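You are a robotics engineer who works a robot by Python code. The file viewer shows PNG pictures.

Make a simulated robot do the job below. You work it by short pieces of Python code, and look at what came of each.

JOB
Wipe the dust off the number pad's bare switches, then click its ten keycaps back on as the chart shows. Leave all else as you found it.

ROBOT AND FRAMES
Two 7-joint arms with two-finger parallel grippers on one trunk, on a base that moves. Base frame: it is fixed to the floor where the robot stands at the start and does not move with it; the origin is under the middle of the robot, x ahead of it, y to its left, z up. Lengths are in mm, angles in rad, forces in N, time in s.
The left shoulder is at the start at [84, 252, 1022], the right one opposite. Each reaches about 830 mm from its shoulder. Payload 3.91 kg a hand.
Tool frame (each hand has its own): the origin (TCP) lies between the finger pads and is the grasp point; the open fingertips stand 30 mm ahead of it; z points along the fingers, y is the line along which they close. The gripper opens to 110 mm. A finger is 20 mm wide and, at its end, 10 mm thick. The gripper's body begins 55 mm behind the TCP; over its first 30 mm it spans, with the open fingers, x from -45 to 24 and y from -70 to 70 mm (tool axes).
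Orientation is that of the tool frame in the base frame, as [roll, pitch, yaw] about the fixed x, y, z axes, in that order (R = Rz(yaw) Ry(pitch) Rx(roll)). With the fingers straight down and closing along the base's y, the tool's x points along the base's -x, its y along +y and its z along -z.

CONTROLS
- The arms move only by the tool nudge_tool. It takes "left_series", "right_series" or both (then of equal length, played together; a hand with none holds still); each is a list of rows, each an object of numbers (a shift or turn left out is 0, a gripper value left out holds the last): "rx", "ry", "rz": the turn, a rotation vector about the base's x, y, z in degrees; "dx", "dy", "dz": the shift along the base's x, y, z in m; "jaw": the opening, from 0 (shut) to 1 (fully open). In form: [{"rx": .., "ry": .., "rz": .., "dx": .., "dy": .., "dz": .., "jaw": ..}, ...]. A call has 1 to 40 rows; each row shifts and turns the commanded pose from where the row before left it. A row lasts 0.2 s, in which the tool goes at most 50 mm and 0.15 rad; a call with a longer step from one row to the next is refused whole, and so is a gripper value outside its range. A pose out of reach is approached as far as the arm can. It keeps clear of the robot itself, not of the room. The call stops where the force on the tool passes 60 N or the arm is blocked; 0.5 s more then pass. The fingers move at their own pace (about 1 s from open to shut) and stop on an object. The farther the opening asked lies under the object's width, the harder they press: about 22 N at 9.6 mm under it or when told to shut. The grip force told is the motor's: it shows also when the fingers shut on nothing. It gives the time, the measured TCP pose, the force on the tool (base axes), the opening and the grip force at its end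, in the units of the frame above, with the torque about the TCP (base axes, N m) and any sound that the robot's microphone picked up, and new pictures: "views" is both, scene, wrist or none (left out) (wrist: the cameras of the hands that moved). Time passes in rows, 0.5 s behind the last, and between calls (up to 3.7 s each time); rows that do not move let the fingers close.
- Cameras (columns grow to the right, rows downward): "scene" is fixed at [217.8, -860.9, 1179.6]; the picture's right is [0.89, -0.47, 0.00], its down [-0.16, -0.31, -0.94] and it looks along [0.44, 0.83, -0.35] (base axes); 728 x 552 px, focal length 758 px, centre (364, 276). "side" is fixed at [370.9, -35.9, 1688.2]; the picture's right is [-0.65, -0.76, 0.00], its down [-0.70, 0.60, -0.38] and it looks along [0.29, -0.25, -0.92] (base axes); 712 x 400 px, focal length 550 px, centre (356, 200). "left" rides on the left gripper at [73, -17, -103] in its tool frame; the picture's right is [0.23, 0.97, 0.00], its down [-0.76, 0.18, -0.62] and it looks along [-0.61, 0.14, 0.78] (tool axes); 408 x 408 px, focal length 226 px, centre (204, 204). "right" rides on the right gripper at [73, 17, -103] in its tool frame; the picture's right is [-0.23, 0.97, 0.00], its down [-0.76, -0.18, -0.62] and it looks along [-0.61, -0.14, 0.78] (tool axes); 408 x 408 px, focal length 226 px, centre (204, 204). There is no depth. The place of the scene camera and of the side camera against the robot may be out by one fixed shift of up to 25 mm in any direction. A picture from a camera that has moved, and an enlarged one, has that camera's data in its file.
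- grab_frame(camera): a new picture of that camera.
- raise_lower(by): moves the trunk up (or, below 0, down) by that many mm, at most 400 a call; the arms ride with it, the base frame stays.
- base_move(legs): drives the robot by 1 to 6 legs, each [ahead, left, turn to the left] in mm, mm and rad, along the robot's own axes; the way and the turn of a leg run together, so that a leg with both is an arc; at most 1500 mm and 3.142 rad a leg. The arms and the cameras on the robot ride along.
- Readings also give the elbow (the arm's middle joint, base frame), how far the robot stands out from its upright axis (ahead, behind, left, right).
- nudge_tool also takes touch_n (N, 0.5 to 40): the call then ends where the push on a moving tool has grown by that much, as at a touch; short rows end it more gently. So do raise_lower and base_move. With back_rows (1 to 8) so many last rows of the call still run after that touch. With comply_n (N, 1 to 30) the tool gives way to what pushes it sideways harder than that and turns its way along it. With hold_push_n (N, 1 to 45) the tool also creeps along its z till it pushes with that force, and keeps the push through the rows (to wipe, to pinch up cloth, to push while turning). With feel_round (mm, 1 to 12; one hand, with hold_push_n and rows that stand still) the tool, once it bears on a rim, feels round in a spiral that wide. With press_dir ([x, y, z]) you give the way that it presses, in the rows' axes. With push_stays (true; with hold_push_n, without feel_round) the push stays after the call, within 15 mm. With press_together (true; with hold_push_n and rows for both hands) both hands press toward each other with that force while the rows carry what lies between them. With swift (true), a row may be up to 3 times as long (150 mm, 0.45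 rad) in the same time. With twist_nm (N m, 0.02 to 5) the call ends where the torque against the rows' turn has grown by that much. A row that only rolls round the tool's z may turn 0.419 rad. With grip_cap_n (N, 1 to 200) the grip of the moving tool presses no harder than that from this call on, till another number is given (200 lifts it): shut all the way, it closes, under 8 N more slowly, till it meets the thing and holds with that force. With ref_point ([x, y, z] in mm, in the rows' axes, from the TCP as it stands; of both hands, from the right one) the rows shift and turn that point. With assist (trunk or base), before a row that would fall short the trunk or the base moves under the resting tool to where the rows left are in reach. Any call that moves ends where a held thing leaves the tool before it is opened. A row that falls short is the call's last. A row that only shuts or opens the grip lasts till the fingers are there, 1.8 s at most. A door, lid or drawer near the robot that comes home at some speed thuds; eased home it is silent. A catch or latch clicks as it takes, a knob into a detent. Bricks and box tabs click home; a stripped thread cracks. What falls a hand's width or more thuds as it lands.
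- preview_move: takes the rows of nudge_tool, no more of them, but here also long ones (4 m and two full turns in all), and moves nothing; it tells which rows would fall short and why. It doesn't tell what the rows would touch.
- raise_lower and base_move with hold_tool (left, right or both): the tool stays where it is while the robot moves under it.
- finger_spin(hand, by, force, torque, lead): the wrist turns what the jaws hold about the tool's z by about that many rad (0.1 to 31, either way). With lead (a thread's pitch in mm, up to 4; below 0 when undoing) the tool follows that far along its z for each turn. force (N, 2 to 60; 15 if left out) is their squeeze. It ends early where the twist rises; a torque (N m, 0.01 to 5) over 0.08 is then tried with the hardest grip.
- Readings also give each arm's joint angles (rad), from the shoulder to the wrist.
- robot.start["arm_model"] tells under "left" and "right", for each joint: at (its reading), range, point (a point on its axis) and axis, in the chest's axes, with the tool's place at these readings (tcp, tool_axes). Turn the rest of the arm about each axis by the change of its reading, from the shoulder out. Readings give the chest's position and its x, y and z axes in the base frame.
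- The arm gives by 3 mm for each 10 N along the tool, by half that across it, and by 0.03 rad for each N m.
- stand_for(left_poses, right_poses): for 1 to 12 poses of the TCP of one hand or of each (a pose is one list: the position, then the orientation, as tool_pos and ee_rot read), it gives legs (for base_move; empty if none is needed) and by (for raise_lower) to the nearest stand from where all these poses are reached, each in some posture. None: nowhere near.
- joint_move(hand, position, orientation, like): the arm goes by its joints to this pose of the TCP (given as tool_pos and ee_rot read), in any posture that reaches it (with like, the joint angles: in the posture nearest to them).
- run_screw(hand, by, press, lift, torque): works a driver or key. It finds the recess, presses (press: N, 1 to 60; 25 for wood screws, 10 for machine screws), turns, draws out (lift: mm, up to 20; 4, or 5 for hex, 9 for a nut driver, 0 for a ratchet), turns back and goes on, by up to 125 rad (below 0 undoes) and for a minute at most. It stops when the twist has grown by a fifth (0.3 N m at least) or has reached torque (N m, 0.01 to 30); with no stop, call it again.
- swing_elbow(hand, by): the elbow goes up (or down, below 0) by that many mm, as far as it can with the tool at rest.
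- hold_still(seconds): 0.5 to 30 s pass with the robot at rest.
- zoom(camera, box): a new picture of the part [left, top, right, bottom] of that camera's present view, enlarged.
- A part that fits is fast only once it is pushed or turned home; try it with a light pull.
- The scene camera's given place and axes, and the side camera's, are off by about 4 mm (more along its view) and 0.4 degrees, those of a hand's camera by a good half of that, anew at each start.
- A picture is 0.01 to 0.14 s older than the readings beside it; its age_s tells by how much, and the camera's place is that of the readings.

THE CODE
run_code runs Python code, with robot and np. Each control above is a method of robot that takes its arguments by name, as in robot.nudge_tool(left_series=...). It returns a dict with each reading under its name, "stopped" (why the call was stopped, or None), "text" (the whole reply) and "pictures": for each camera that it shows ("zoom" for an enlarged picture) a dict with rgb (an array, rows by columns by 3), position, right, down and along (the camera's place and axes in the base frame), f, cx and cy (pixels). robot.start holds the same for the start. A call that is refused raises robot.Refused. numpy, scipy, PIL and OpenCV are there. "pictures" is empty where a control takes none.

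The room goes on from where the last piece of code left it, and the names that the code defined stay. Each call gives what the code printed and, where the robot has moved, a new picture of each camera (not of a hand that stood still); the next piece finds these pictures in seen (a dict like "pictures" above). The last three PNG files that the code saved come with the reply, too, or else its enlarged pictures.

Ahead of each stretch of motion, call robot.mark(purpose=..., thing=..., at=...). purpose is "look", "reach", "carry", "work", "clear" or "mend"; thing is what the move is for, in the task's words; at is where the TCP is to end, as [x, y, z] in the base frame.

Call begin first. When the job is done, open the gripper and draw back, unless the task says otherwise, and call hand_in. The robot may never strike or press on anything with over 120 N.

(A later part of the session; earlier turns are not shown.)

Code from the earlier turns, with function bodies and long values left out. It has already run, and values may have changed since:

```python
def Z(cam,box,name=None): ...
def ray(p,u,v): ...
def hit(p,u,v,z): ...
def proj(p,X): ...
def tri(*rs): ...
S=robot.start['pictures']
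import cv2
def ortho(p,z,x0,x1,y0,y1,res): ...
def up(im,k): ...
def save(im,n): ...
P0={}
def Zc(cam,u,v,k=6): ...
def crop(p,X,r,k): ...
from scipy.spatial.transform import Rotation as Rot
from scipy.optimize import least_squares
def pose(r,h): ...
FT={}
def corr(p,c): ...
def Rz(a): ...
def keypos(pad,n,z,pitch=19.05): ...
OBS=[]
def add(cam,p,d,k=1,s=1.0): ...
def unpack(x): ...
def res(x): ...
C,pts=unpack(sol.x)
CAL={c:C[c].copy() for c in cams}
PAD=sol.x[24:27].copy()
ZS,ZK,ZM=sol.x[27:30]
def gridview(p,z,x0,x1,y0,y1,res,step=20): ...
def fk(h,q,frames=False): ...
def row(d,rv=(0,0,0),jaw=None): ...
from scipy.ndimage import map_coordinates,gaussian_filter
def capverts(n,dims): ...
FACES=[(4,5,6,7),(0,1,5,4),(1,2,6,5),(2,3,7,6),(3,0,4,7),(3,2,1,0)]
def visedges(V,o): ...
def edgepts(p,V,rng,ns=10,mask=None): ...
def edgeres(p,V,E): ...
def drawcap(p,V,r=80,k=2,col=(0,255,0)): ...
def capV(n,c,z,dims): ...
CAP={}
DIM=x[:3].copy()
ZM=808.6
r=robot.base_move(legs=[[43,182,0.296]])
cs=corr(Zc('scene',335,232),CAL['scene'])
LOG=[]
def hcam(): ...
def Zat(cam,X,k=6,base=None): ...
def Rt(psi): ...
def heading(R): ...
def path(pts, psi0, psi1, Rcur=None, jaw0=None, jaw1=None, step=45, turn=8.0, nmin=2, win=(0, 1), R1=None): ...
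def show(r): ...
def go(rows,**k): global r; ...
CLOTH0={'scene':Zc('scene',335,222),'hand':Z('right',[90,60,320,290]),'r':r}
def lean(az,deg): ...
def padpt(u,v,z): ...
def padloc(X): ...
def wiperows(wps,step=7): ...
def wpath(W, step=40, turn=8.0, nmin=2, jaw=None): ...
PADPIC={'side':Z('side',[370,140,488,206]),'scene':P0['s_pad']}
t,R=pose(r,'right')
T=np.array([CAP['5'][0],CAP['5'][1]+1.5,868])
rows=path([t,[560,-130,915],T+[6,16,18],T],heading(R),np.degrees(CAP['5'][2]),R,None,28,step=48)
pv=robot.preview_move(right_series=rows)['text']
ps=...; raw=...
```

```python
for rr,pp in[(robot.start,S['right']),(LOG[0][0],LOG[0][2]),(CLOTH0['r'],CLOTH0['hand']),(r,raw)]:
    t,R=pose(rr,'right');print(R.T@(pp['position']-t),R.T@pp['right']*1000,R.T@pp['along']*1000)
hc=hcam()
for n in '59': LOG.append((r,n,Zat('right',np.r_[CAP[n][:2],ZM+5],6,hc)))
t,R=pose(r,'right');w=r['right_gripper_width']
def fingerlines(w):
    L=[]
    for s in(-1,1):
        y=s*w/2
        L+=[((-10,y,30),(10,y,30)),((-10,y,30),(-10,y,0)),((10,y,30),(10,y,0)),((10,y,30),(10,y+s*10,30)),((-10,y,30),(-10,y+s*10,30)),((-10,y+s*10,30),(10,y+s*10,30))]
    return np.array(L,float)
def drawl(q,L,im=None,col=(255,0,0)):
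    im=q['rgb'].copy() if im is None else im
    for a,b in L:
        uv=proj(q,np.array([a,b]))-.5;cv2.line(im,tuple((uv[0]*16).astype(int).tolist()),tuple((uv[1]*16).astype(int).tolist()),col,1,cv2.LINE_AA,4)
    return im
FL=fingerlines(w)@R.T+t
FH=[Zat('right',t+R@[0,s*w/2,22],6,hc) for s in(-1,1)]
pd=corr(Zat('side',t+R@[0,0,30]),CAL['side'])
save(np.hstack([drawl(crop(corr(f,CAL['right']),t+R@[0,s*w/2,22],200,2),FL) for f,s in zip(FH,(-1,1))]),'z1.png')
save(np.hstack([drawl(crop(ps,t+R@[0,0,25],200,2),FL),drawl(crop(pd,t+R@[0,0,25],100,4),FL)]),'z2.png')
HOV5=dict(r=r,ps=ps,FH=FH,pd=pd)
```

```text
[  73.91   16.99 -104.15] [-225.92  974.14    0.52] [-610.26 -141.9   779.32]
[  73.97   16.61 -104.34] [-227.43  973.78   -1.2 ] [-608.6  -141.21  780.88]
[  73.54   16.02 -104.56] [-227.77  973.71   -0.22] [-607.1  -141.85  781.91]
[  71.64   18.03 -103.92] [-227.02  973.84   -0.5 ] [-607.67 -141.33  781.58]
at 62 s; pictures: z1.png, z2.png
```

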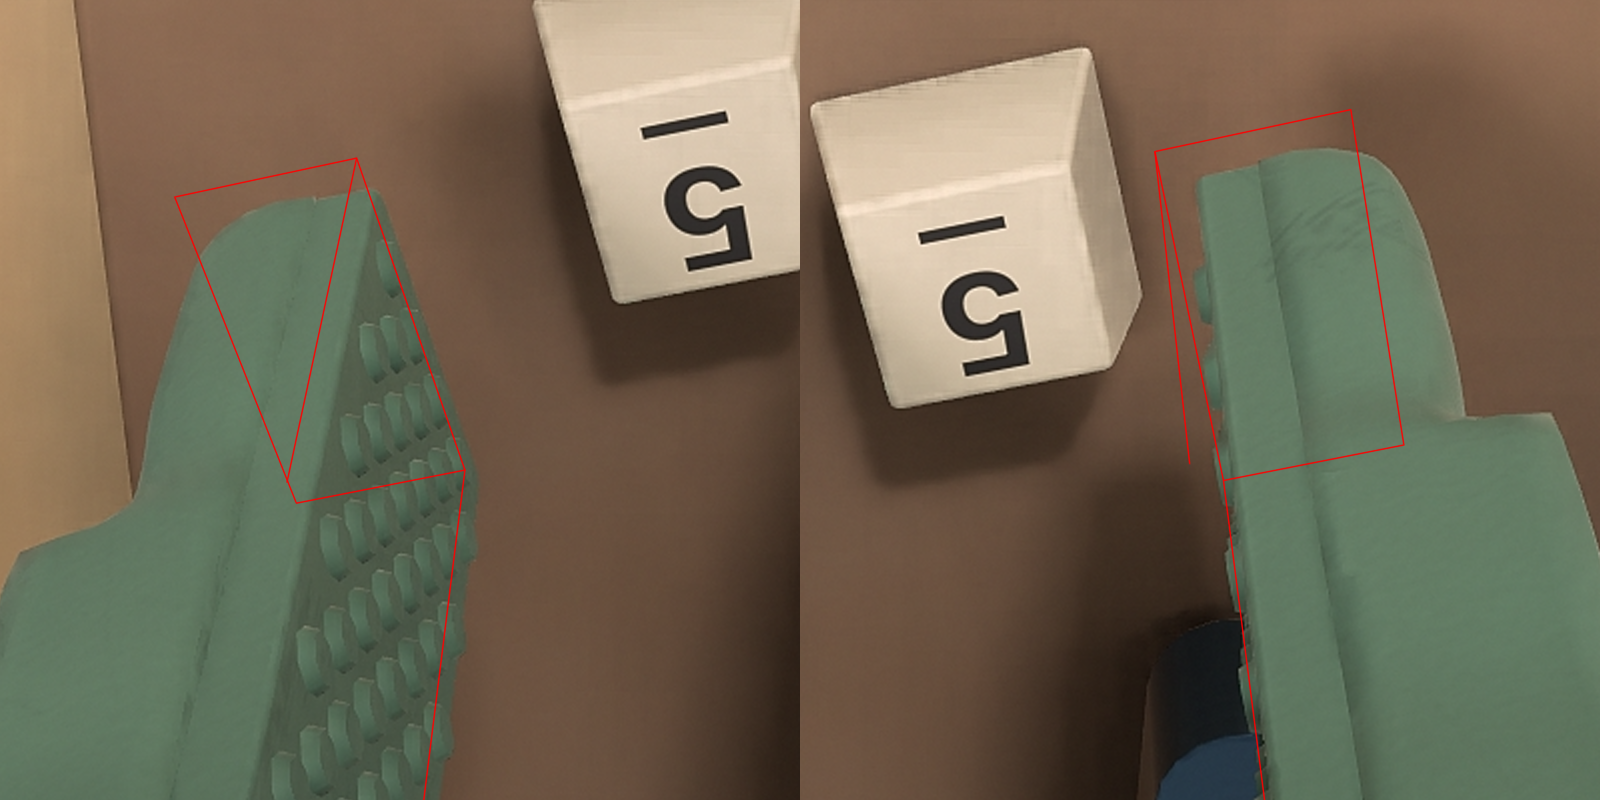

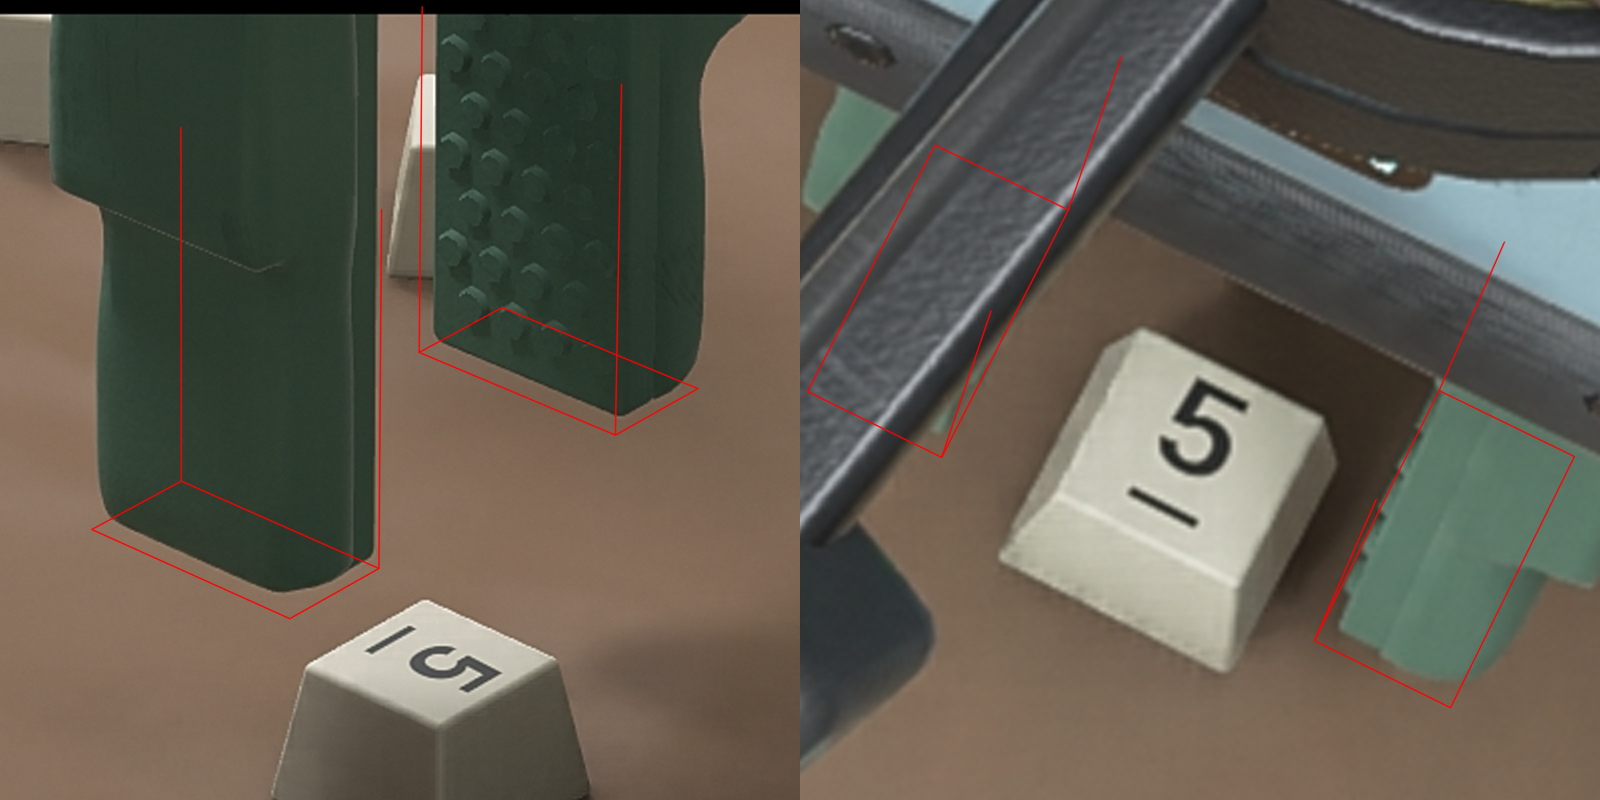

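```python
def T4(t,R): M=np.eye(4);M[:3,:3]=R;M[:3,3]=t;return M
def E6(x): return T4(x[:3],Rot.from_rotvec(x[3:6]).as_matrix())
def ap(M,X): return np.asarray(X,float)@M[:3,:3].T+M[:3,3]
def camT(p):
    U,_,Vt=np.linalg.svd(np.stack([p['right'],p['down'],p['along']],1));return T4(p['position'],U@Vt)
def withT(p,M):
    q=dict(p);q['position']=M[:3,3];q['right'],q['down'],q['along']=M[:3,0],M[:3,1],M[:3,2];return q
inv=np.linalg.inv
def prep(p):
    a=p['rgb'].astype(float);p['g']=gaussian_filter(a.mean(2),0.8);p['gr']=gaussian_filter(a[...,1]-(a[...,0]+a[...,2])/2,1.0);return p
def fsegs(w,fg):
    g,hw=fg;L=[]
    for s in(-1,1):
        y=s*(w/2+g);ni=(0,-s,0)
        L+=[((-hw+2,y,30),(hw-2,y,30),ni,(0,0,1))]
        for sx in(-1,1):
            L+=[((sx*hw,y,28),(sx*hw,y,8),ni,(sx,0,0)),((sx*hw,y+s*1,30),(sx*hw,y+s*3,30),(0,0,1),(sx,0,0))]
    return np.array(L,float)
def fpts(p,T,w,fg,rng):
    out=[];g=p['gr'];o=ap(inv(T),p['position'])
    for i,(a,b,n1,n2) in enumerate(fsegs(w,fg)):
        v=o-(a+b)/2;v/=np.linalg.norm(v)
        if (v@n1)*(v@n2)>0 or (n1[1]!=0 and abs(v@n1)<0.17): continue
        uv=proj(p,ap(T,[a,b,a+n1+n2]));d=uv[1]-uv[0];nn=np.array([d[1],-d[0]])/np.linalg.norm(d)
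        if nn@(uv[2]-uv[0])<0: nn=-nn
        for s in np.linspace(0,1,10 if n1[1]!=0 else 5):
            ts=np.arange(-rng-3,rng+3.01,.25);Q=uv[0]+s*d+ts[:,None]*nn
            if Q.min()<2 or Q[:,0].max()>g.shape[1]-2 or Q[:,1].max()>g.shape[0]-2: continue
            vv=gaussian_filter(map_coordinates(g,[Q[:,1]-.5,Q[:,0]-.5],order=1),2);gr=-np.gradient(vv)*4;k=12+np.argmax(gr[12:-12])
            if vv[k-12]>9 and vv[k+12]<6.5: out.append((2*i,2*i+1,Q[k]))
    return out
def fres(p,T,w,fg,E): return edgeres(p,ap(T,fsegs(w,fg)[:,:2].reshape(-1,3)),E)
t,R=pose(robot.start,'right');M0=inv(T4(t,R))@camT(corr(S['right'],CAL['right']))
# views: hand pics (raw), fixed pics (corrected), caps
VIEWS=[dict(w=110,raw=S['right'],fh=[prep(FT['right',s]) for s in(-1,1)],ff=[prep(corr(P0['s_fing'],CAL['scene']))],caps=[],pre=True),
       dict(w=110,raw=LOG[0][2],fh=[],ff=[prep(cs)],caps=[(n,prep(p)) for _,n,p in LOG[:7]],pre=False),
       dict(w=28,raw=LOG[7][2],fh=[prep(f) for f in FH],ff=[prep(ps),prep(pd)],caps=[(n,prep(p)) for _,n,p in LOG[7:9]],pre=False)]
def vpose(x,i): return camT(VIEWS[i]['raw'])@E6(x[:6])@E6(x[14+6*i:20+6*i])
def bares(x,EE):
    M=M0@E6(x[6:12]);fg=x[12:14];o=[]
    for i,v in enumerate(VIEWS):
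        Tc=vpose(x,i);T=Tc@inv(M);e=iter(EE[i])
        for p in v['fh']: o.append(fres(withT(p,Tc),T,v['w'],fg,next(e))*1358/p['f'])
        for p in v['ff']: o.append(fres(p,T,v['w'],fg,next(e)))
        for n,p in v['caps']: o.append(edgeres(withT(p,Tc),capV(n,CAP[n],ZM,DIM),next(e))*.7)
        if i==0:
            for cam,p,n,uv,s in OBS[:12]: o.append(proj(withT(p,Tc),pts[n])-uv)
        o+=[x[14+6*i:17+6*i]/1.0,x[17+6*i:20+6*i]/np.radians(.08)]
    o+=[x[:3]/3,x[3:6]/np.radians(.3),x[9:12]/np.radians(.15),(fg-[.5,9.8])/.3]
    return np.concatenate(o)
xb=np.r_[CAL['right'],np.zeros(6),.5,9.8,np.zeros(18)];xb[20]=1.2;xb[26]=1.5
for rng in(14,10,6,4,3):
    M=M0@E6(xb[6:12]);EE=[]
    for i,v in enumerate(VIEWS):
        Tc=vpose(xb,i);T=Tc@inv(M)
        EE.append([fpts(withT(p,Tc),T,v['w'],xb[12:14],rng*p['f']/1358) for p in v['fh']]+[fpts(p,T,v['w'],xb[12:14],rng) for p in v['ff']]+[edgepts(withT(p,Tc),capV(n,CAP[n],ZM,DIM),rng*1.5) for n,p in v['caps']])
    if rng==14: xb[20]=0;xb[26]=-1.5;continue
    s_=least_squares(bares,xb,args=(EE,),loss='cauchy',f_scale=max(1,rng/3),x_scale='jac');xb=s_.x
    print(rng,np.median(np.abs(s_.fun)),np.sqrt(np.mean(s_.fun**2)),[[len(e) for e in E] for E in EE])
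MH=M0@E6(xb[6:12]);FG=xb[12:14].copy()
print(xb[:3],np.degrees(xb[3:6]),xb[6:9],np.degrees(xb[9:12]),FG);print(MH)
for i,rr in enumerate([robot.start,LOG[0][0],r]):
    T=vpose(xb,i)@inv(MH);t,R=pose(rr,'right');T0=camT(VIEWS[i]['raw'])@E6(xb[:6])@inv(MH)
    print(T[:3,3],T[:3,3]-t,T[:3,3]-T0[:3,3],np.degrees(Rot.from_matrix(T[:3,:3]@R.T).as_rotvec()),np.degrees(xb[17+6*i:20+6*i]))
Tc=vpose(xb,2);T=Tc@inv(MH);FL=ap(T,fsegs(28,FG)[:,:2])
save(np.vstack([np.hstack([drawl(crop(withT(f,Tc),ap(T,[0,s*14,22]),200,1.5),FL) for f,s in zip(FH,(-1,1))]),np.hstack([drawl(crop(ps,ap(T,[0,0,25]),200,1.5),FL),drawcap(withT(LOG[7][2],Tc),capV('5',CAP['5'],ZM,DIM),150,2)])]),'z1.png')
```

```text
10 0.3394321761540341 2.9725941546169987 [[17, 13, 38], [12, 90, 90, 90, 90, 85, 90, 90], [25, 5, 28, 6, 90, 56]]
6 0.2808380348897171 0.9569189860179197 [[17, 13, 38], [12, 90, 90, 90, 90, 84, 90, 90], [25, 5, 40, 5, 90, 90]]
4 0.29442692975837165 0.6109604055053811 [[17, 12, 38], [13, 90, 90, 90, 90, 83, 88, 90], [25, 5, 40, 5, 90, 90]]
3 0.2596035743309558 0.5436536018216422 [[17, 11, 37], [13, 90, 90, 90, 90, 82, 87, 90], [25, 5, 40, 5, 90, 90]]
[ 1.89 -2.62  3.28] [-0.19 -0.05 -0.16] [ 0.88  0.3  -0.98] [ 0.02 -0.28 -0.05] [0.52 9.61]
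[[ -0.23  -0.76  -0.61  72.98]
 [  0.97  -0.17  -0.14  18.99]
 [  0.    -0.63   0.78 -99.23]
 [  0.     0.     0.     1.  ]]
[ 383.76 -414.76  983.96] [ 0.26  0.64 -0.44] [ 0.67  0.91 -1.25] [-0.05 -0.04  0.04] [0.01 0.03 0.05]
[ 503.98 -100.26  983.47] [-0.52 -0.56  0.57] [-0.02  0.16 -0.24] [ 0.   -0.01 -0.02] [-0.08  0.   -0.01]
[ 489.01 -311.71  867.92] [ 0.11 -0.71  1.42] [-1.24  0.39  1.12] [ 0.39  0.16 -0.01] [ 0.27 -0.05 -0.04]
at 62 s; pictures: z1.png
```

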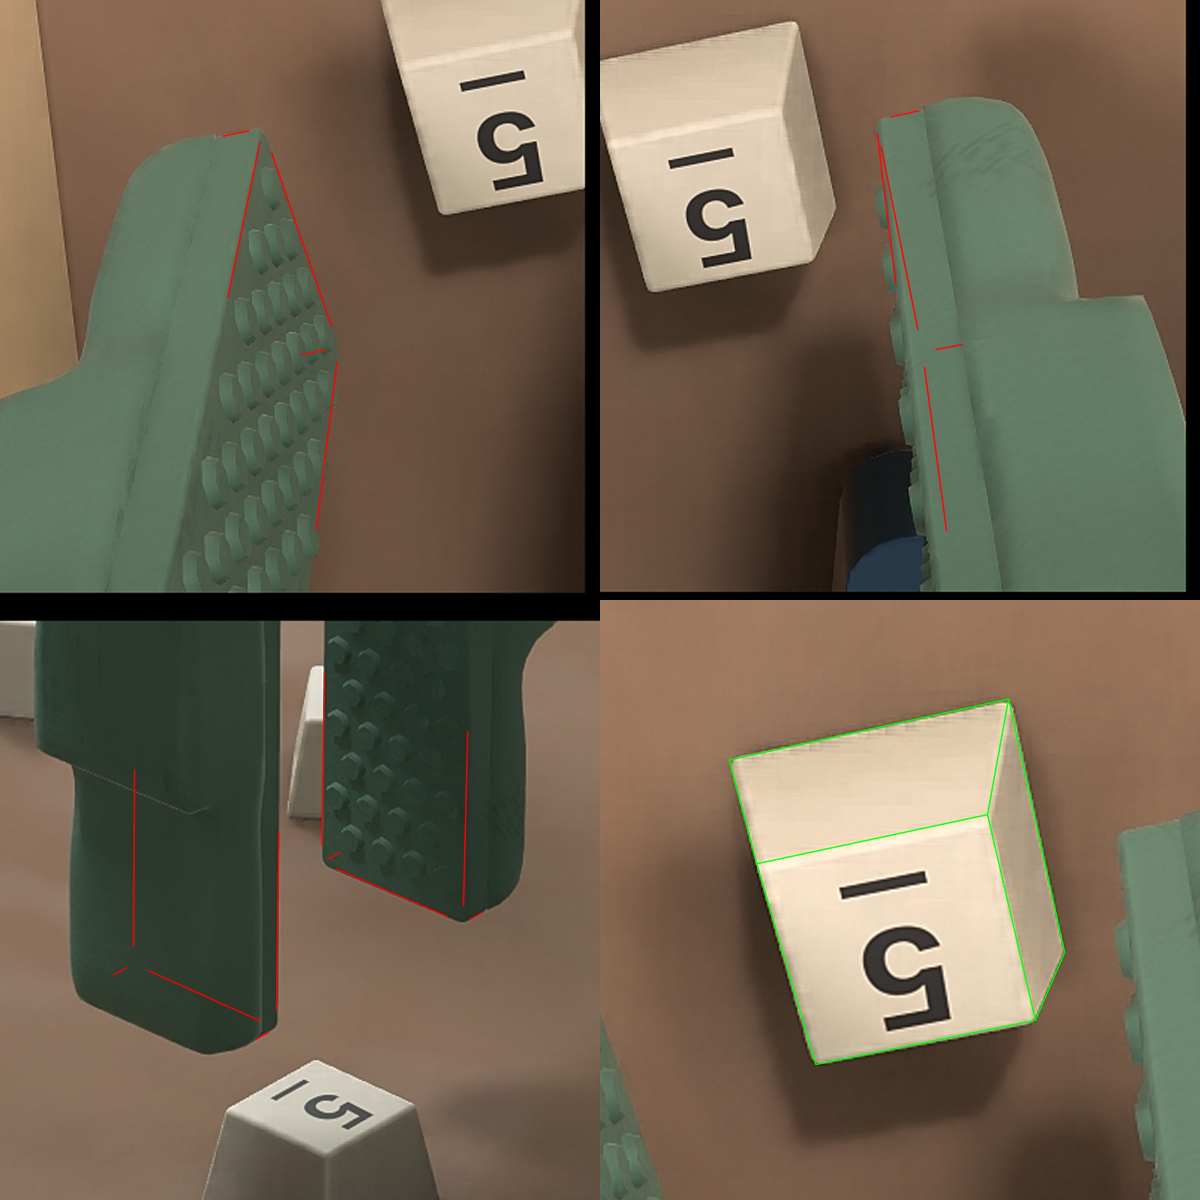

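```python
CH6=xb[:6].copy();TNOW=T.copy()
def box(x0,x1,y0,y1,z0,z1): return np.array([[x,y,z] for z in(z0,z1) for x,y in((x1,y1),(x0,y1),(x0,y0),(x1,y0))],float)
def handsolids(T,w):
    o=[box(-45,25,-70,70,-120,-54)]
    for s in(-1,1):
        a,b=sorted((s*w/2,s*(w/2+10.5)));o.append(box(-10.2,10.2,a,b,4,30.2))
        a,b=sorted((s*w/2,s*(w/2+15.5)));o.append(box(-10.6,10.6,a,b,-56,9))
        a,b=sorted((s*(w/2-1),s*(w/2+19)));o.append(box(-13,13,a,b,-56,-36))
    return [ap(T,v) for v in o]
def occl(X,o,solids,m=0.5):
    X=np.atleast_2d(X);out=np.zeros(len(X),bool);D=o-X
    for V in solids:
        lo=np.zeros(len(X));hi=np.ones(len(X))
        for f in FACES:
            nn=np.cross(V[f[1]]-V[f[0]],V[f[2]]-V[f[1]]);nn/=np.linalg.norm(nn)
            a=(X-V[f[0]])@nn-m;b=D@nn;tt=-a/np.where(np.abs(b)<1e-9,1e-9,b)
            lo=np.where(b<0,np.maximum(lo,tt),lo);hi=np.where(b>=0,np.minimum(hi,tt),hi)
        out|=lo<hi
    return out
def edgepts2(p,V,solids,rng,ns=10,white=False):
    g=p['g'];uv=proj(p,V);cen=uv.mean(0);out=[]
    if ((V-p['position'])@p['along']).min()<5: return out
    for (a,b),sil in visedges(V,p['position']):
        d=uv[b]-uv[a];l=np.linalg.norm(d)
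        if l<8: continue
        nn=np.array([d[1],-d[0]])/l
        if nn@(uv[a]-cen)<0: nn=-nn
        X=V[a]+np.linspace(.13,.87,ns)[:,None]*(V[b]-V[a]);oc=occl(X,p['position'],solids)
        for c in proj(p,X[~oc]):
            ts=np.arange(-rng-1,rng+1.01,.25);Q=c+ts[:,None]*nn
            if Q.min()<2 or Q[:,0].max()>g.shape[1]-2 or Q[:,1].max()>g.shape[0]-2: continue
            v=map_coordinates(g,[Q[:,1]-.5,Q[:,0]-.5],order=1);gr=np.gradient(gaussian_filter(v,2))*4
            sc=-gr if (sil and white) else np.abs(gr)
            k=np.argmax(sc*np.exp(-.5*(ts/rng)**2))
            if sc[k]>2.5 and 3<k<len(ts)-4: out.append((a,b,Q[k]))
    return out
def keyV(pad,n,zk): return capV(n,np.r_[keypos(pad,n,0)[:2],pad[2]],zk-DIM[2],DIM)
def stemmask(p,c,yaw,sg,ss=4):
    rd,hs,L,th=sg;uv0=proj(p,c);rr=int(7*p['f']/((c-p['position'])@p['along']));o=np.floor(uv0).astype(int)-rr
    m=np.zeros((2*rr*ss,2*rr*ss),np.uint8);an=np.linspace(0,6.283,40)
    for V in(np.c_[rd*np.cos(an),rd*np.sin(an),np.full(40,-hs)],box(-L,L,-th,th,-hs,0),box(-th,th,-L,L,-hs,0)):
        uv=((proj(p,V@Rz(yaw).T+c)-o)*ss-.5)*16;cv2.fillConvexPoly(m,cv2.convexHull(np.round(uv).astype(np.int32)),255,8,4)
    return cv2.resize(m,(2*rr,2*rr),interpolation=cv2.INTER_AREA)/255.,o
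def redmask(p,o,n):
    if o.min()<0 or o[0]+n>p['rgb'].shape[1] or o[1]+n>p['rgb'].shape[0]: return None
    a=p['rgb'][o[1]:o[1]+n,o[0]:o[0]+n].astype(float);return np.clip(((a[...,0]-a[...,1])/(a[...,0]+a[...,1]+20)-.2)/.14,0,1)
def cen(m): yy,xx=np.indices(m.shape);return np.array([(m*xx).sum(),(m*yy).sum()])/m.sum()
def stemobs(p,c,yaw,sg,solids):
    if (c-p['position'])@p['along']<20: return None
    an=np.linspace(0,6.283,12);X=np.r_[np.c_[3.3*np.cos(an),3.3*np.sin(an),np.full(12,-sg[1])],np.c_[2.2*np.cos(an),2.2*np.sin(an),np.zeros(12)]]+c
    if occl(X,p['position'],solids,.8).any(): return None
    m,o=stemmask(p,c,yaw,sg);a=redmask(p,o,len(m))
    if a is None or not .8<a.sum()/m.sum()<1.2: return None
    return proj(p,c)+cen(a)-cen(m)
PP=[prep(corr(PADPIC['side'],CAL['side'])),prep(corr(Z('scene',[415,365,536,457]),CAL['scene']))]
SG=np.array([3.1,4,2,.6]);ims=[]
def sgres(y):
    o_=[]
    for p in PP:
        for n in '74105':
            m,o=stemmask(p,keypos(PAD,n,ZS)+y[4:7],PAD[2],y[:4]);a=redmask(p,o,len(m));o_.append(((m-a)**2).sum())
    return sum(o_)
from scipy.optimize import minimize
y0=np.r_[SG,0,0,0];y=minimize(sgres,y0,method='Nelder-Mead',options=dict(initial_simplex=np.r_[[y0],y0+.25*np.eye(7)],maxfev=500)).x;SG=y[:4];print(y)
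FIXK='N/X-+I.'
xp=np.r_[PAD,ZS,ZK]
for rng in(5,3,2):
    sol_={n:keyV(xp,n,xp[4]) for n in FIXK}
    EK=[(p,n,edgepts2(p,sol_[n],[v for k,v in sol_.items() if k!=n],rng)) for p in PP for n in FIXK]
    ES=[(p,n,stemobs(p,keypos(xp,n,xp[3]),xp[2],SG,list(sol_.values()))) for p in PP for n in '0123456789'];ES=[e for e in ES if e[2] is not None]
    s_=least_squares(lambda x:np.concatenate([edgeres(p,keyV(x,n,x[4]),E) for p,n,E in EK]+[3*(proj(p,keypos(x,n,x[3]))-uv) for p,n,uv in ES]),xp,loss='cauchy',x_scale='jac');xp=s_.x
    print(xp,np.degrees(xp[2]),np.median(np.abs(s_.fun)),len(ES))
print(s_.fun[-2*len(ES):]/3)
PAD=xp[:3].copy();ZS,ZK=xp[3:5]
def drawsolid(p,V,im,col=(0,255,0)): return drawl(p,[(V[a],V[b]) for (a,b),s in visedges(V,p['position'])],im,col)
q=crop(PP[1],keypos(PAD,'5',ZS),330,2);im=q['rgb'].copy()
for n in FIXK: drawsolid(q,keyV(PAD,n,ZK),im)
for n in '0147': drawsolid(q,box(-7,7,-7,7,-SG[1]-5,-SG[1])@Rz(PAD[2]).T+keypos(PAD,n,ZS),im,(255,255,0))
save(im,'z1.png')
```

```text
[ 2.92  3.6   1.76  0.6   0.04 -0.38 -0.22]
[ 566.48 -374.22    0.1   833.36  841.13] 5.987346180370598 0.48557921815518096 16
[ 566.47 -374.24    0.1   833.36  841.07] 5.996453721942027 0.42252019746765923 16
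[ 566.47 -374.24    0.1   833.36  841.06] 6.005611962157616 0.28843228317203773 16
[ 0.12  0.28 -0.22  0.27  0.04  0.03  0.29 -0.25 -0.34  0.15 -0.15 -0.12
 -0.02 -0.38 -0.62  0.1  -0.5  -0.14 -0.21 -0.38 -3.34  0.19 -1.01 -3.02
 -0.78 -3.52 -0.53 -2.74 -0.55 -3.45 -0.43 -2.57]
at 62 s; pictures: z1.png
```

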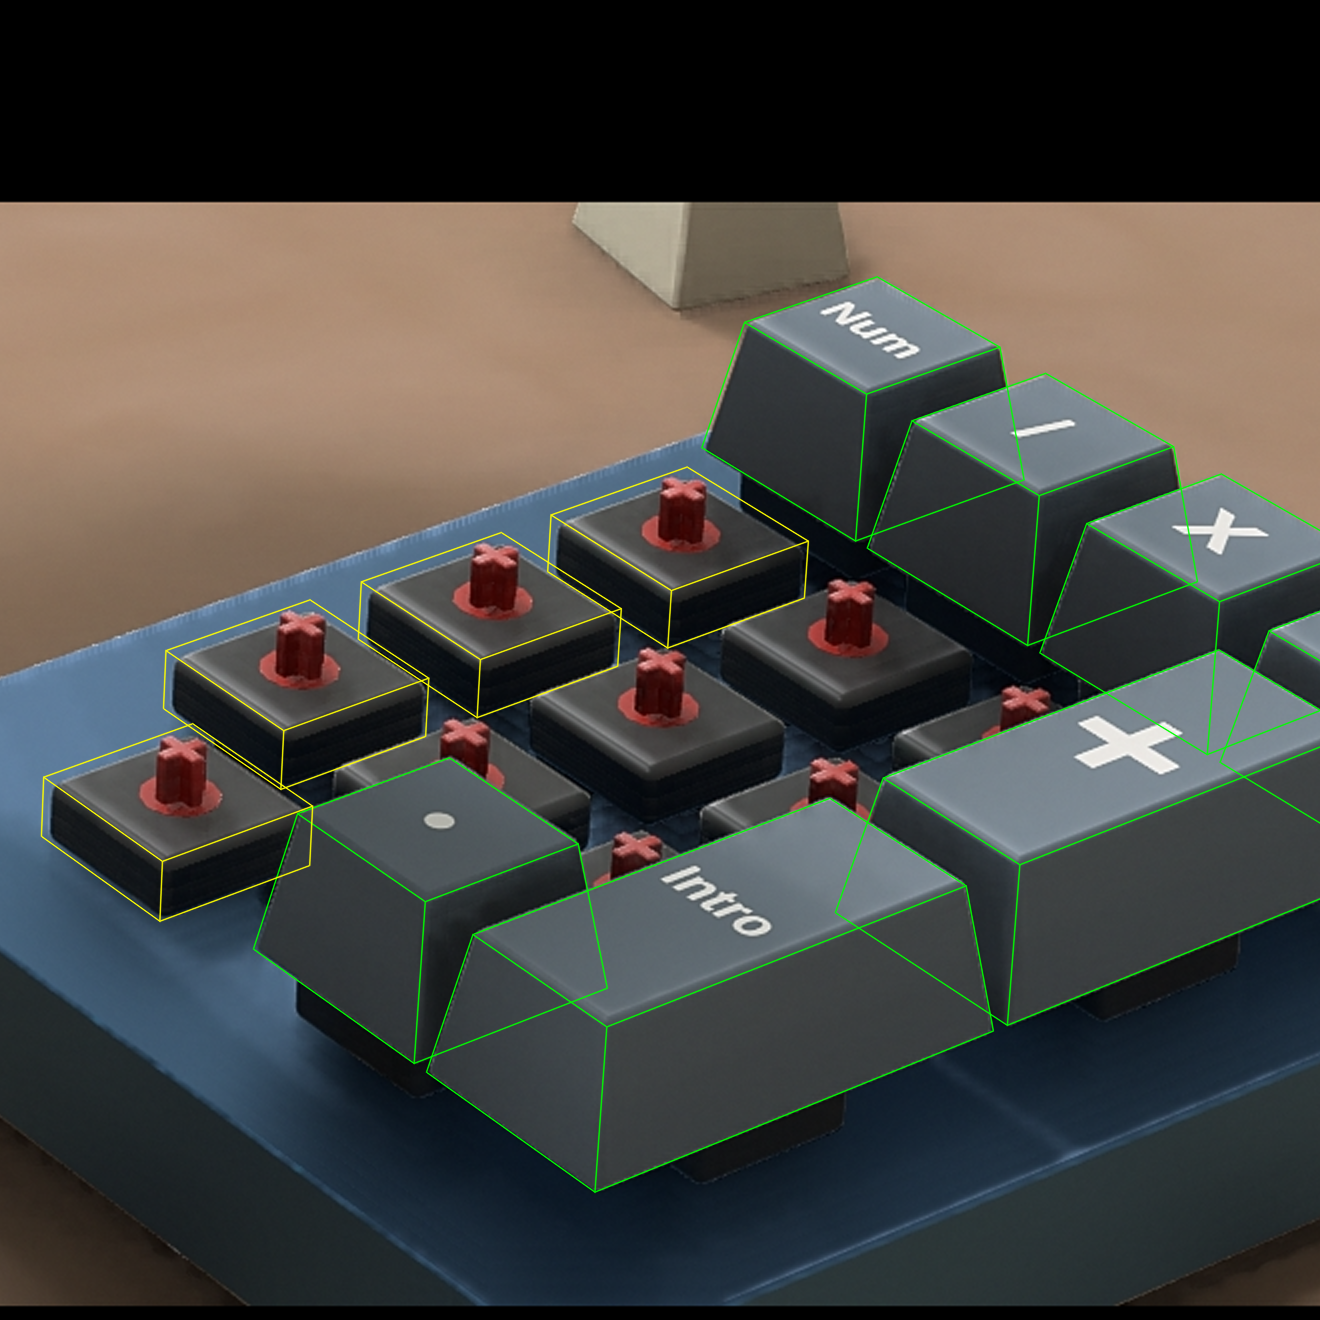

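```python
SG=np.array([3.0,4.0,2.0,.6]);ZS=833.3
LOOSE=set('0123456789');SEATED=list(FIXK)
def known():
    d={('c',n):capV(n,CAP[n],ZM,DIM) for n in LOOSE};d.update({('k',n):keyV(PAD,n,ZK) for n in SEATED});return d
def locate(w=None,held=None,H0=None,T0=None,rngs=(12,8,5,3,3),fn='z1.png',focus=None,extra=()):
    """true tool pose by sight; with held, also the cap's pose in the tool frame"""
    global TNOW,HNOW,LAST
    w=r['right_gripper_width'] if w is None else w
    raw=robot.grab_frame(camera='right')['pictures']['right']
    Tr=T4(*pose(r,'right'));Tc=camT(raw)@E6(CH6)@inv(MH)
    Tp=T4((Tr[:3,3]+Tc[:3,3])/2+BIAS[:3],Rot.from_rotvec(BIAS[3:]).as_matrix()@Rot.from_matrix([Tr[:3,:3],Tc[:3,:3]]).mean().as_matrix())
    T=Tp if T0 is None else T0;K=known();full=withT(raw,T@MH);hs=handsolids(T,w)
    cand=[]
    for k,V in K.items():
        uv=proj(full,V)
        if ((V-full['position'])@full['along']).min()>20 and uv.min()>2 and uv.max()<406 and occl(V[4:],full['position'],hs).sum()<=2: cand.append((np.linalg.norm(V.mean(0)-T[:3,3]),k))
    cand=[k for d,k in sorted(cand)[:6] if d<130]
    hp=[(k,prep(Zat('right',K[k].mean(0),6 if k[1] not in '0+I' else 4.5,full))) for k in cand]
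    tip=ap(T,[0,0,30]);fp=[prep(corr(Zat(c,tip),CAL[c])) for c in('scene','side')]
    hz=prep(Zat('right',ap(T,[0,0,33]),6 if held!='0' else 4.5,full))
    sk=[k for k in K if k[0]=='k' and 0<proj(fp[0],K[k].mean(0))[0]<728 and 0<proj(fp[0],K[k].mean(0))[1]<552]
    x=np.zeros(12)
    def st(x): return T@E6(x[:6]),(H0@E6(x[6:]) if held else None)
    for rng in rngs:
        Ti,Hi=st(x);hs=handsolids(Ti,w)+list(extra);HV=[ap(Ti@Hi,capverts(held,DIM))] if held else []
        E1=[edgepts2(withT(p,Ti@MH),K[k],hs+HV+[v for j,v in K.items() if j!=k and np.linalg.norm(v[0]-K[k][0])<60],rng,white=k[1].isdigit()) for k,p in hp]
        E2=fpts(fp[0],Ti,w,FG,rng)
        if held:
            E3=[edgepts2(p,HV[0],hs+list(K.values()),rng,14,True) for p in(withT(hz,Ti@MH),fp[0])]
        def f(x,parts=False):
            Ti,Hi=st(x);o=[.6*edgeres(withT(p,Ti@MH),K[k],E) for (k,p),E in zip(hp,E1)]+[fres(fp[0],Ti,w,FG,E2)]
            if held:
                V=ap(Ti@Hi,capverts(held,DIM));o+=[edgeres(withT(hz,Ti@MH),V,E3[0]),edgeres(fp[0],V,E3[1])]
            if parts: return o
            o=np.concatenate(o);c=max(.7,rng/4);o=np.sign(o)*c*np.sqrt(np.log1p((o/c)**2))
            return np.r_[o,(Ti[:3,3]-Tp[:3,3])/.8,Rot.from_matrix(Ti[:3,:3]@Tp[:3,:3].T).as_rotvec()/np.radians(.07),x[6:9]/1.,x[9:]/np.radians(2)]
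        x=least_squares(f,x,x_scale=np.r_[[1]*3,[.01]*3,[1]*3,[.05]*3]).x
    TNOW,Hi=st(x);o=f(x,True)
    print('seen: tcp',TNOW[:3,3],'psi %.2f'%heading(TNOW[:3,:3]),'tilt',np.degrees(TNOW[:2,2]),'vs prior',TNOW[:3,3]-Tp[:3,3],'fit',[(k,len(a),round(float(np.median(np.abs(a))),2)) for k,a in zip([k[1] for k in cand]+['fing','heldH','heldS'],o) if len(a)])
    if held:
        HNOW=Hi;Cw=TNOW@Hi
        print('cap in tool',Hi[:3,3],'depth %.2f'%(30-ap(Hi,[0,0,DIM[2]])[2]),'| world',Cw[:3,3],'yaw %.2f'%np.degrees(np.arctan2(Cw[1,0],Cw[0,0])),'tilt',np.degrees(Cw[:2,2]),'| from seat (u,v,z)',padloc(Cw[:3,3])-padloc(keypos(PAD,held,ZK-DIM[2])))
    LAST=dict(hz=withT(hz,TNOW@MH),fp=fp,hp=hp);tiles=[]
    for p,rr in((LAST['hz'],200),(fp[0],200),(fp[1],133.4)):
        q=crop(p,ap(TNOW,[0,0,33]),rr,250/rr);im=q['rgb'].copy()
        if held: drawsolid(q,ap(TNOW@Hi,capverts(held,DIM)),im)
        if focus: drawsolid(q,K[focus],im,(0,255,255))
        tiles.append(cv2.resize(im,(500,500)))
    if fn: save(np.hstack(tiles),fn)
BIAS=np.r_[-.5,-.2,1.2,np.radians([.3,.15,0])]
def rel(Tgoal,n=2,jaw=None,T=None):
    T=TNOW if T is None else T
    d=Tgoal[:3,3]-T[:3,3];rv=np.degrees(Rot.from_matrix(Tgoal[:3,:3]@T[:3,:3].T).as_rotvec())
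    wz={1:[1],2:[.6,.4],3:[.45,.35,.2]}[n];wl={1:[1],2:[1,0],3:[.7,.3,0]}[n]
    return [row([d[0]*a,d[1]*a,d[2]*b],rv*a,None if jaw is None else jaw/110) for a,b in zip(wl,wz)]
def griptarget(n,psi,depth): return T4([CAP[n][0],CAP[n][1],ZM+DIM[2]-depth+30],Rt(psi))
locate(28,focus=('c','5'),fn=None)
G=griptarget('5',np.degrees(CAP['5'][2]),3.0)
robot.mark(purpose='reach',thing='keycap 5',at=G[:3,3].tolist())
go(rel(G,3));print(G[:3,3]);locate(28,focus=('c','5'))
```

```text
seen: tcp [ 489.03 -311.7   867.93] psi -68.81 tilt [-0.3   0.27] vs prior [-0.04  0.05  0.08] fit [('5', 90, 0.3), ('9', 90, 0.3), ('fing', 39, 0.26)]
t=63.4 stop: None pos [ 490.3 -316.5  846. ] psi -68.79 tilt [-0.12 -0.11] F [-0.2, -0.1, 0.6] None w 27.6 gf 0.1 q [2.1, 1.909, -1.478, 1.871, 1.597, -1.588, 1.461]
   | right joints allow a turn about the tool's z of: [1.396, -4.363]
[ 489.82 -314.6   846.98]
seen: tcp [ 489.51 -315.02  847.01] psi -68.73 tilt [-0.32  0.22] vs prior [-0.17  0.87  0.32] fit [('5', 90, 0.29), ('fing', 39, 0.26)]
at 63 s; pictures: scene, right, side, z1.png
```

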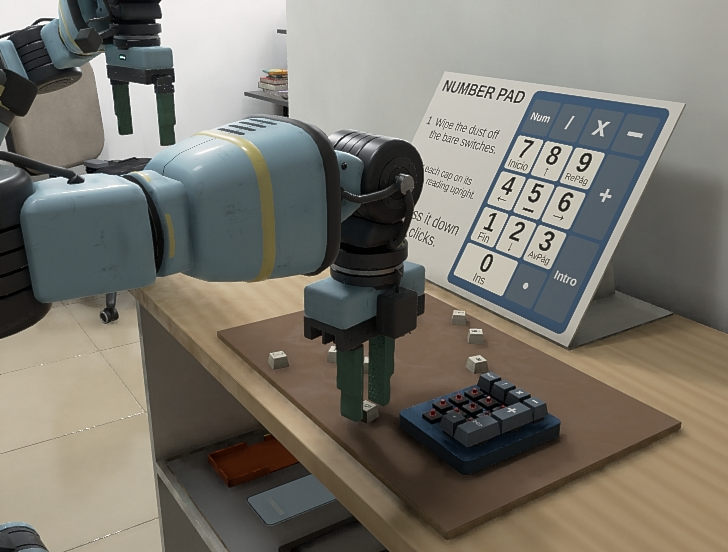

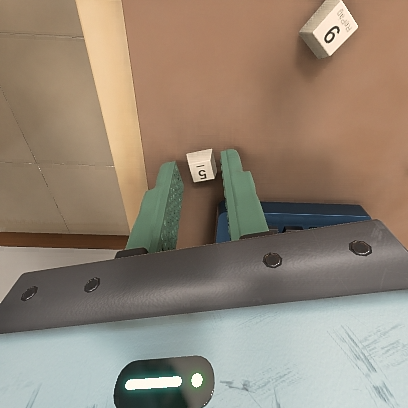

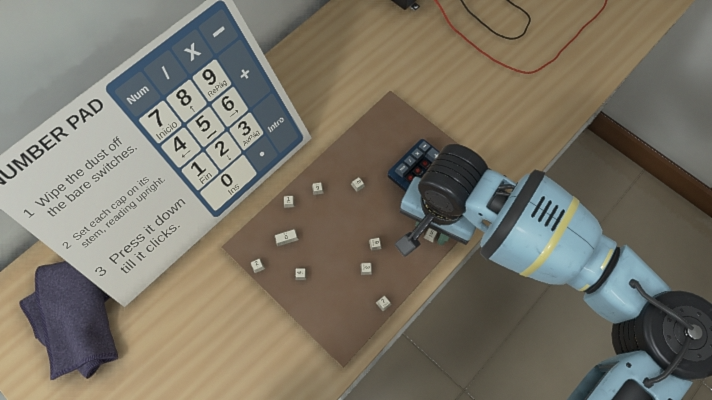

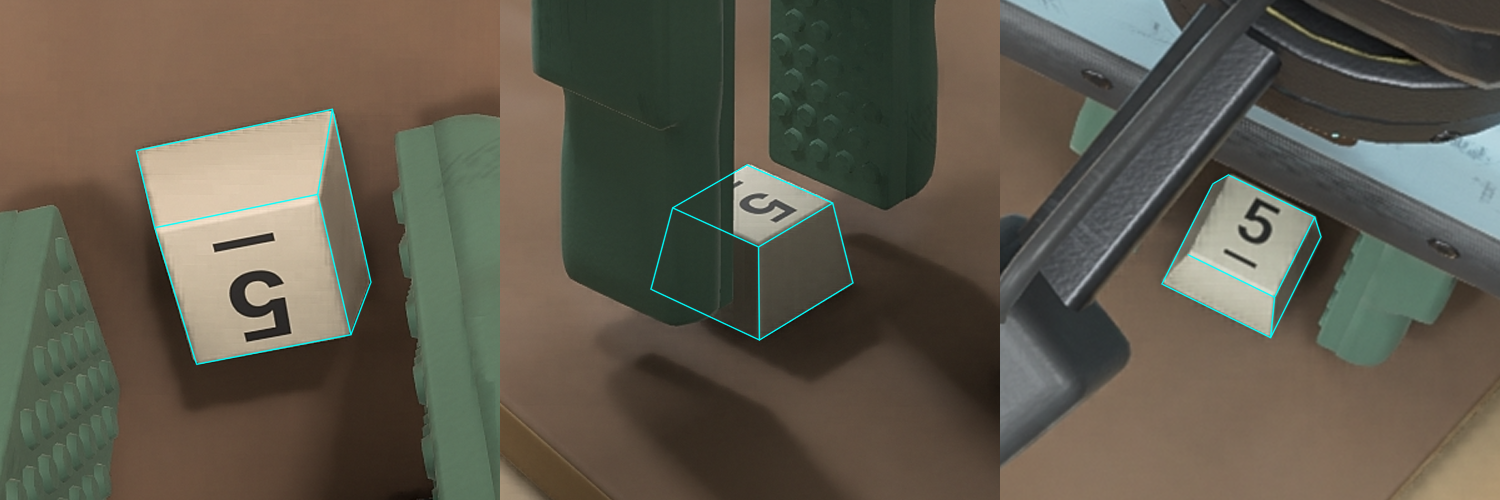

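```python
def capT(n): return T4([CAP[n][0],CAP[n][1],ZM],Rz(CAP[n][2]))
def grip(n,force=10):
    H0=inv(TNOW)@capT(n)
    go([row([0,0,0],jaw=0)],grip_cap_n=force);LOOSE.discard(n)
    locate(held=n,H0=H0,T0=TNOW)
grip('5')
```

```text
t=64.9 stop: None pos [ 490.2 -313.8  846.4] psi -68.67 tilt [ 0.28 -0.32] F [-0.9, -1.0, 2.5] [0.11, -0.02, 0.94] w 14.0 gf 10.7 q [2.1, 1.911, -1.478, 1.876, 1.593, -1.583, 1.463]
   | right joints allow a turn about the tool's z of: [1.396, -4.363]
seen: tcp [ 489.27 -314.9   847.48] psi -68.77 tilt [0.08 0.  ] vs prior [-0.2  -0.36 -0.28] fit [('fing', 13, 0.23), ('heldH', 42, 0.26), ('heldS', 46, 0.74)]
cap in tool [ 0.24  0.25 38.57] depth 2.80 | world [ 489.47 -314.59  808.91] yaw -68.24 tilt [ 0.18 -3.41] | from seat (u,v,z) [-70.33  67.38 -20.76]
at 65 s; pictures: scene, right, side, z1.png
```

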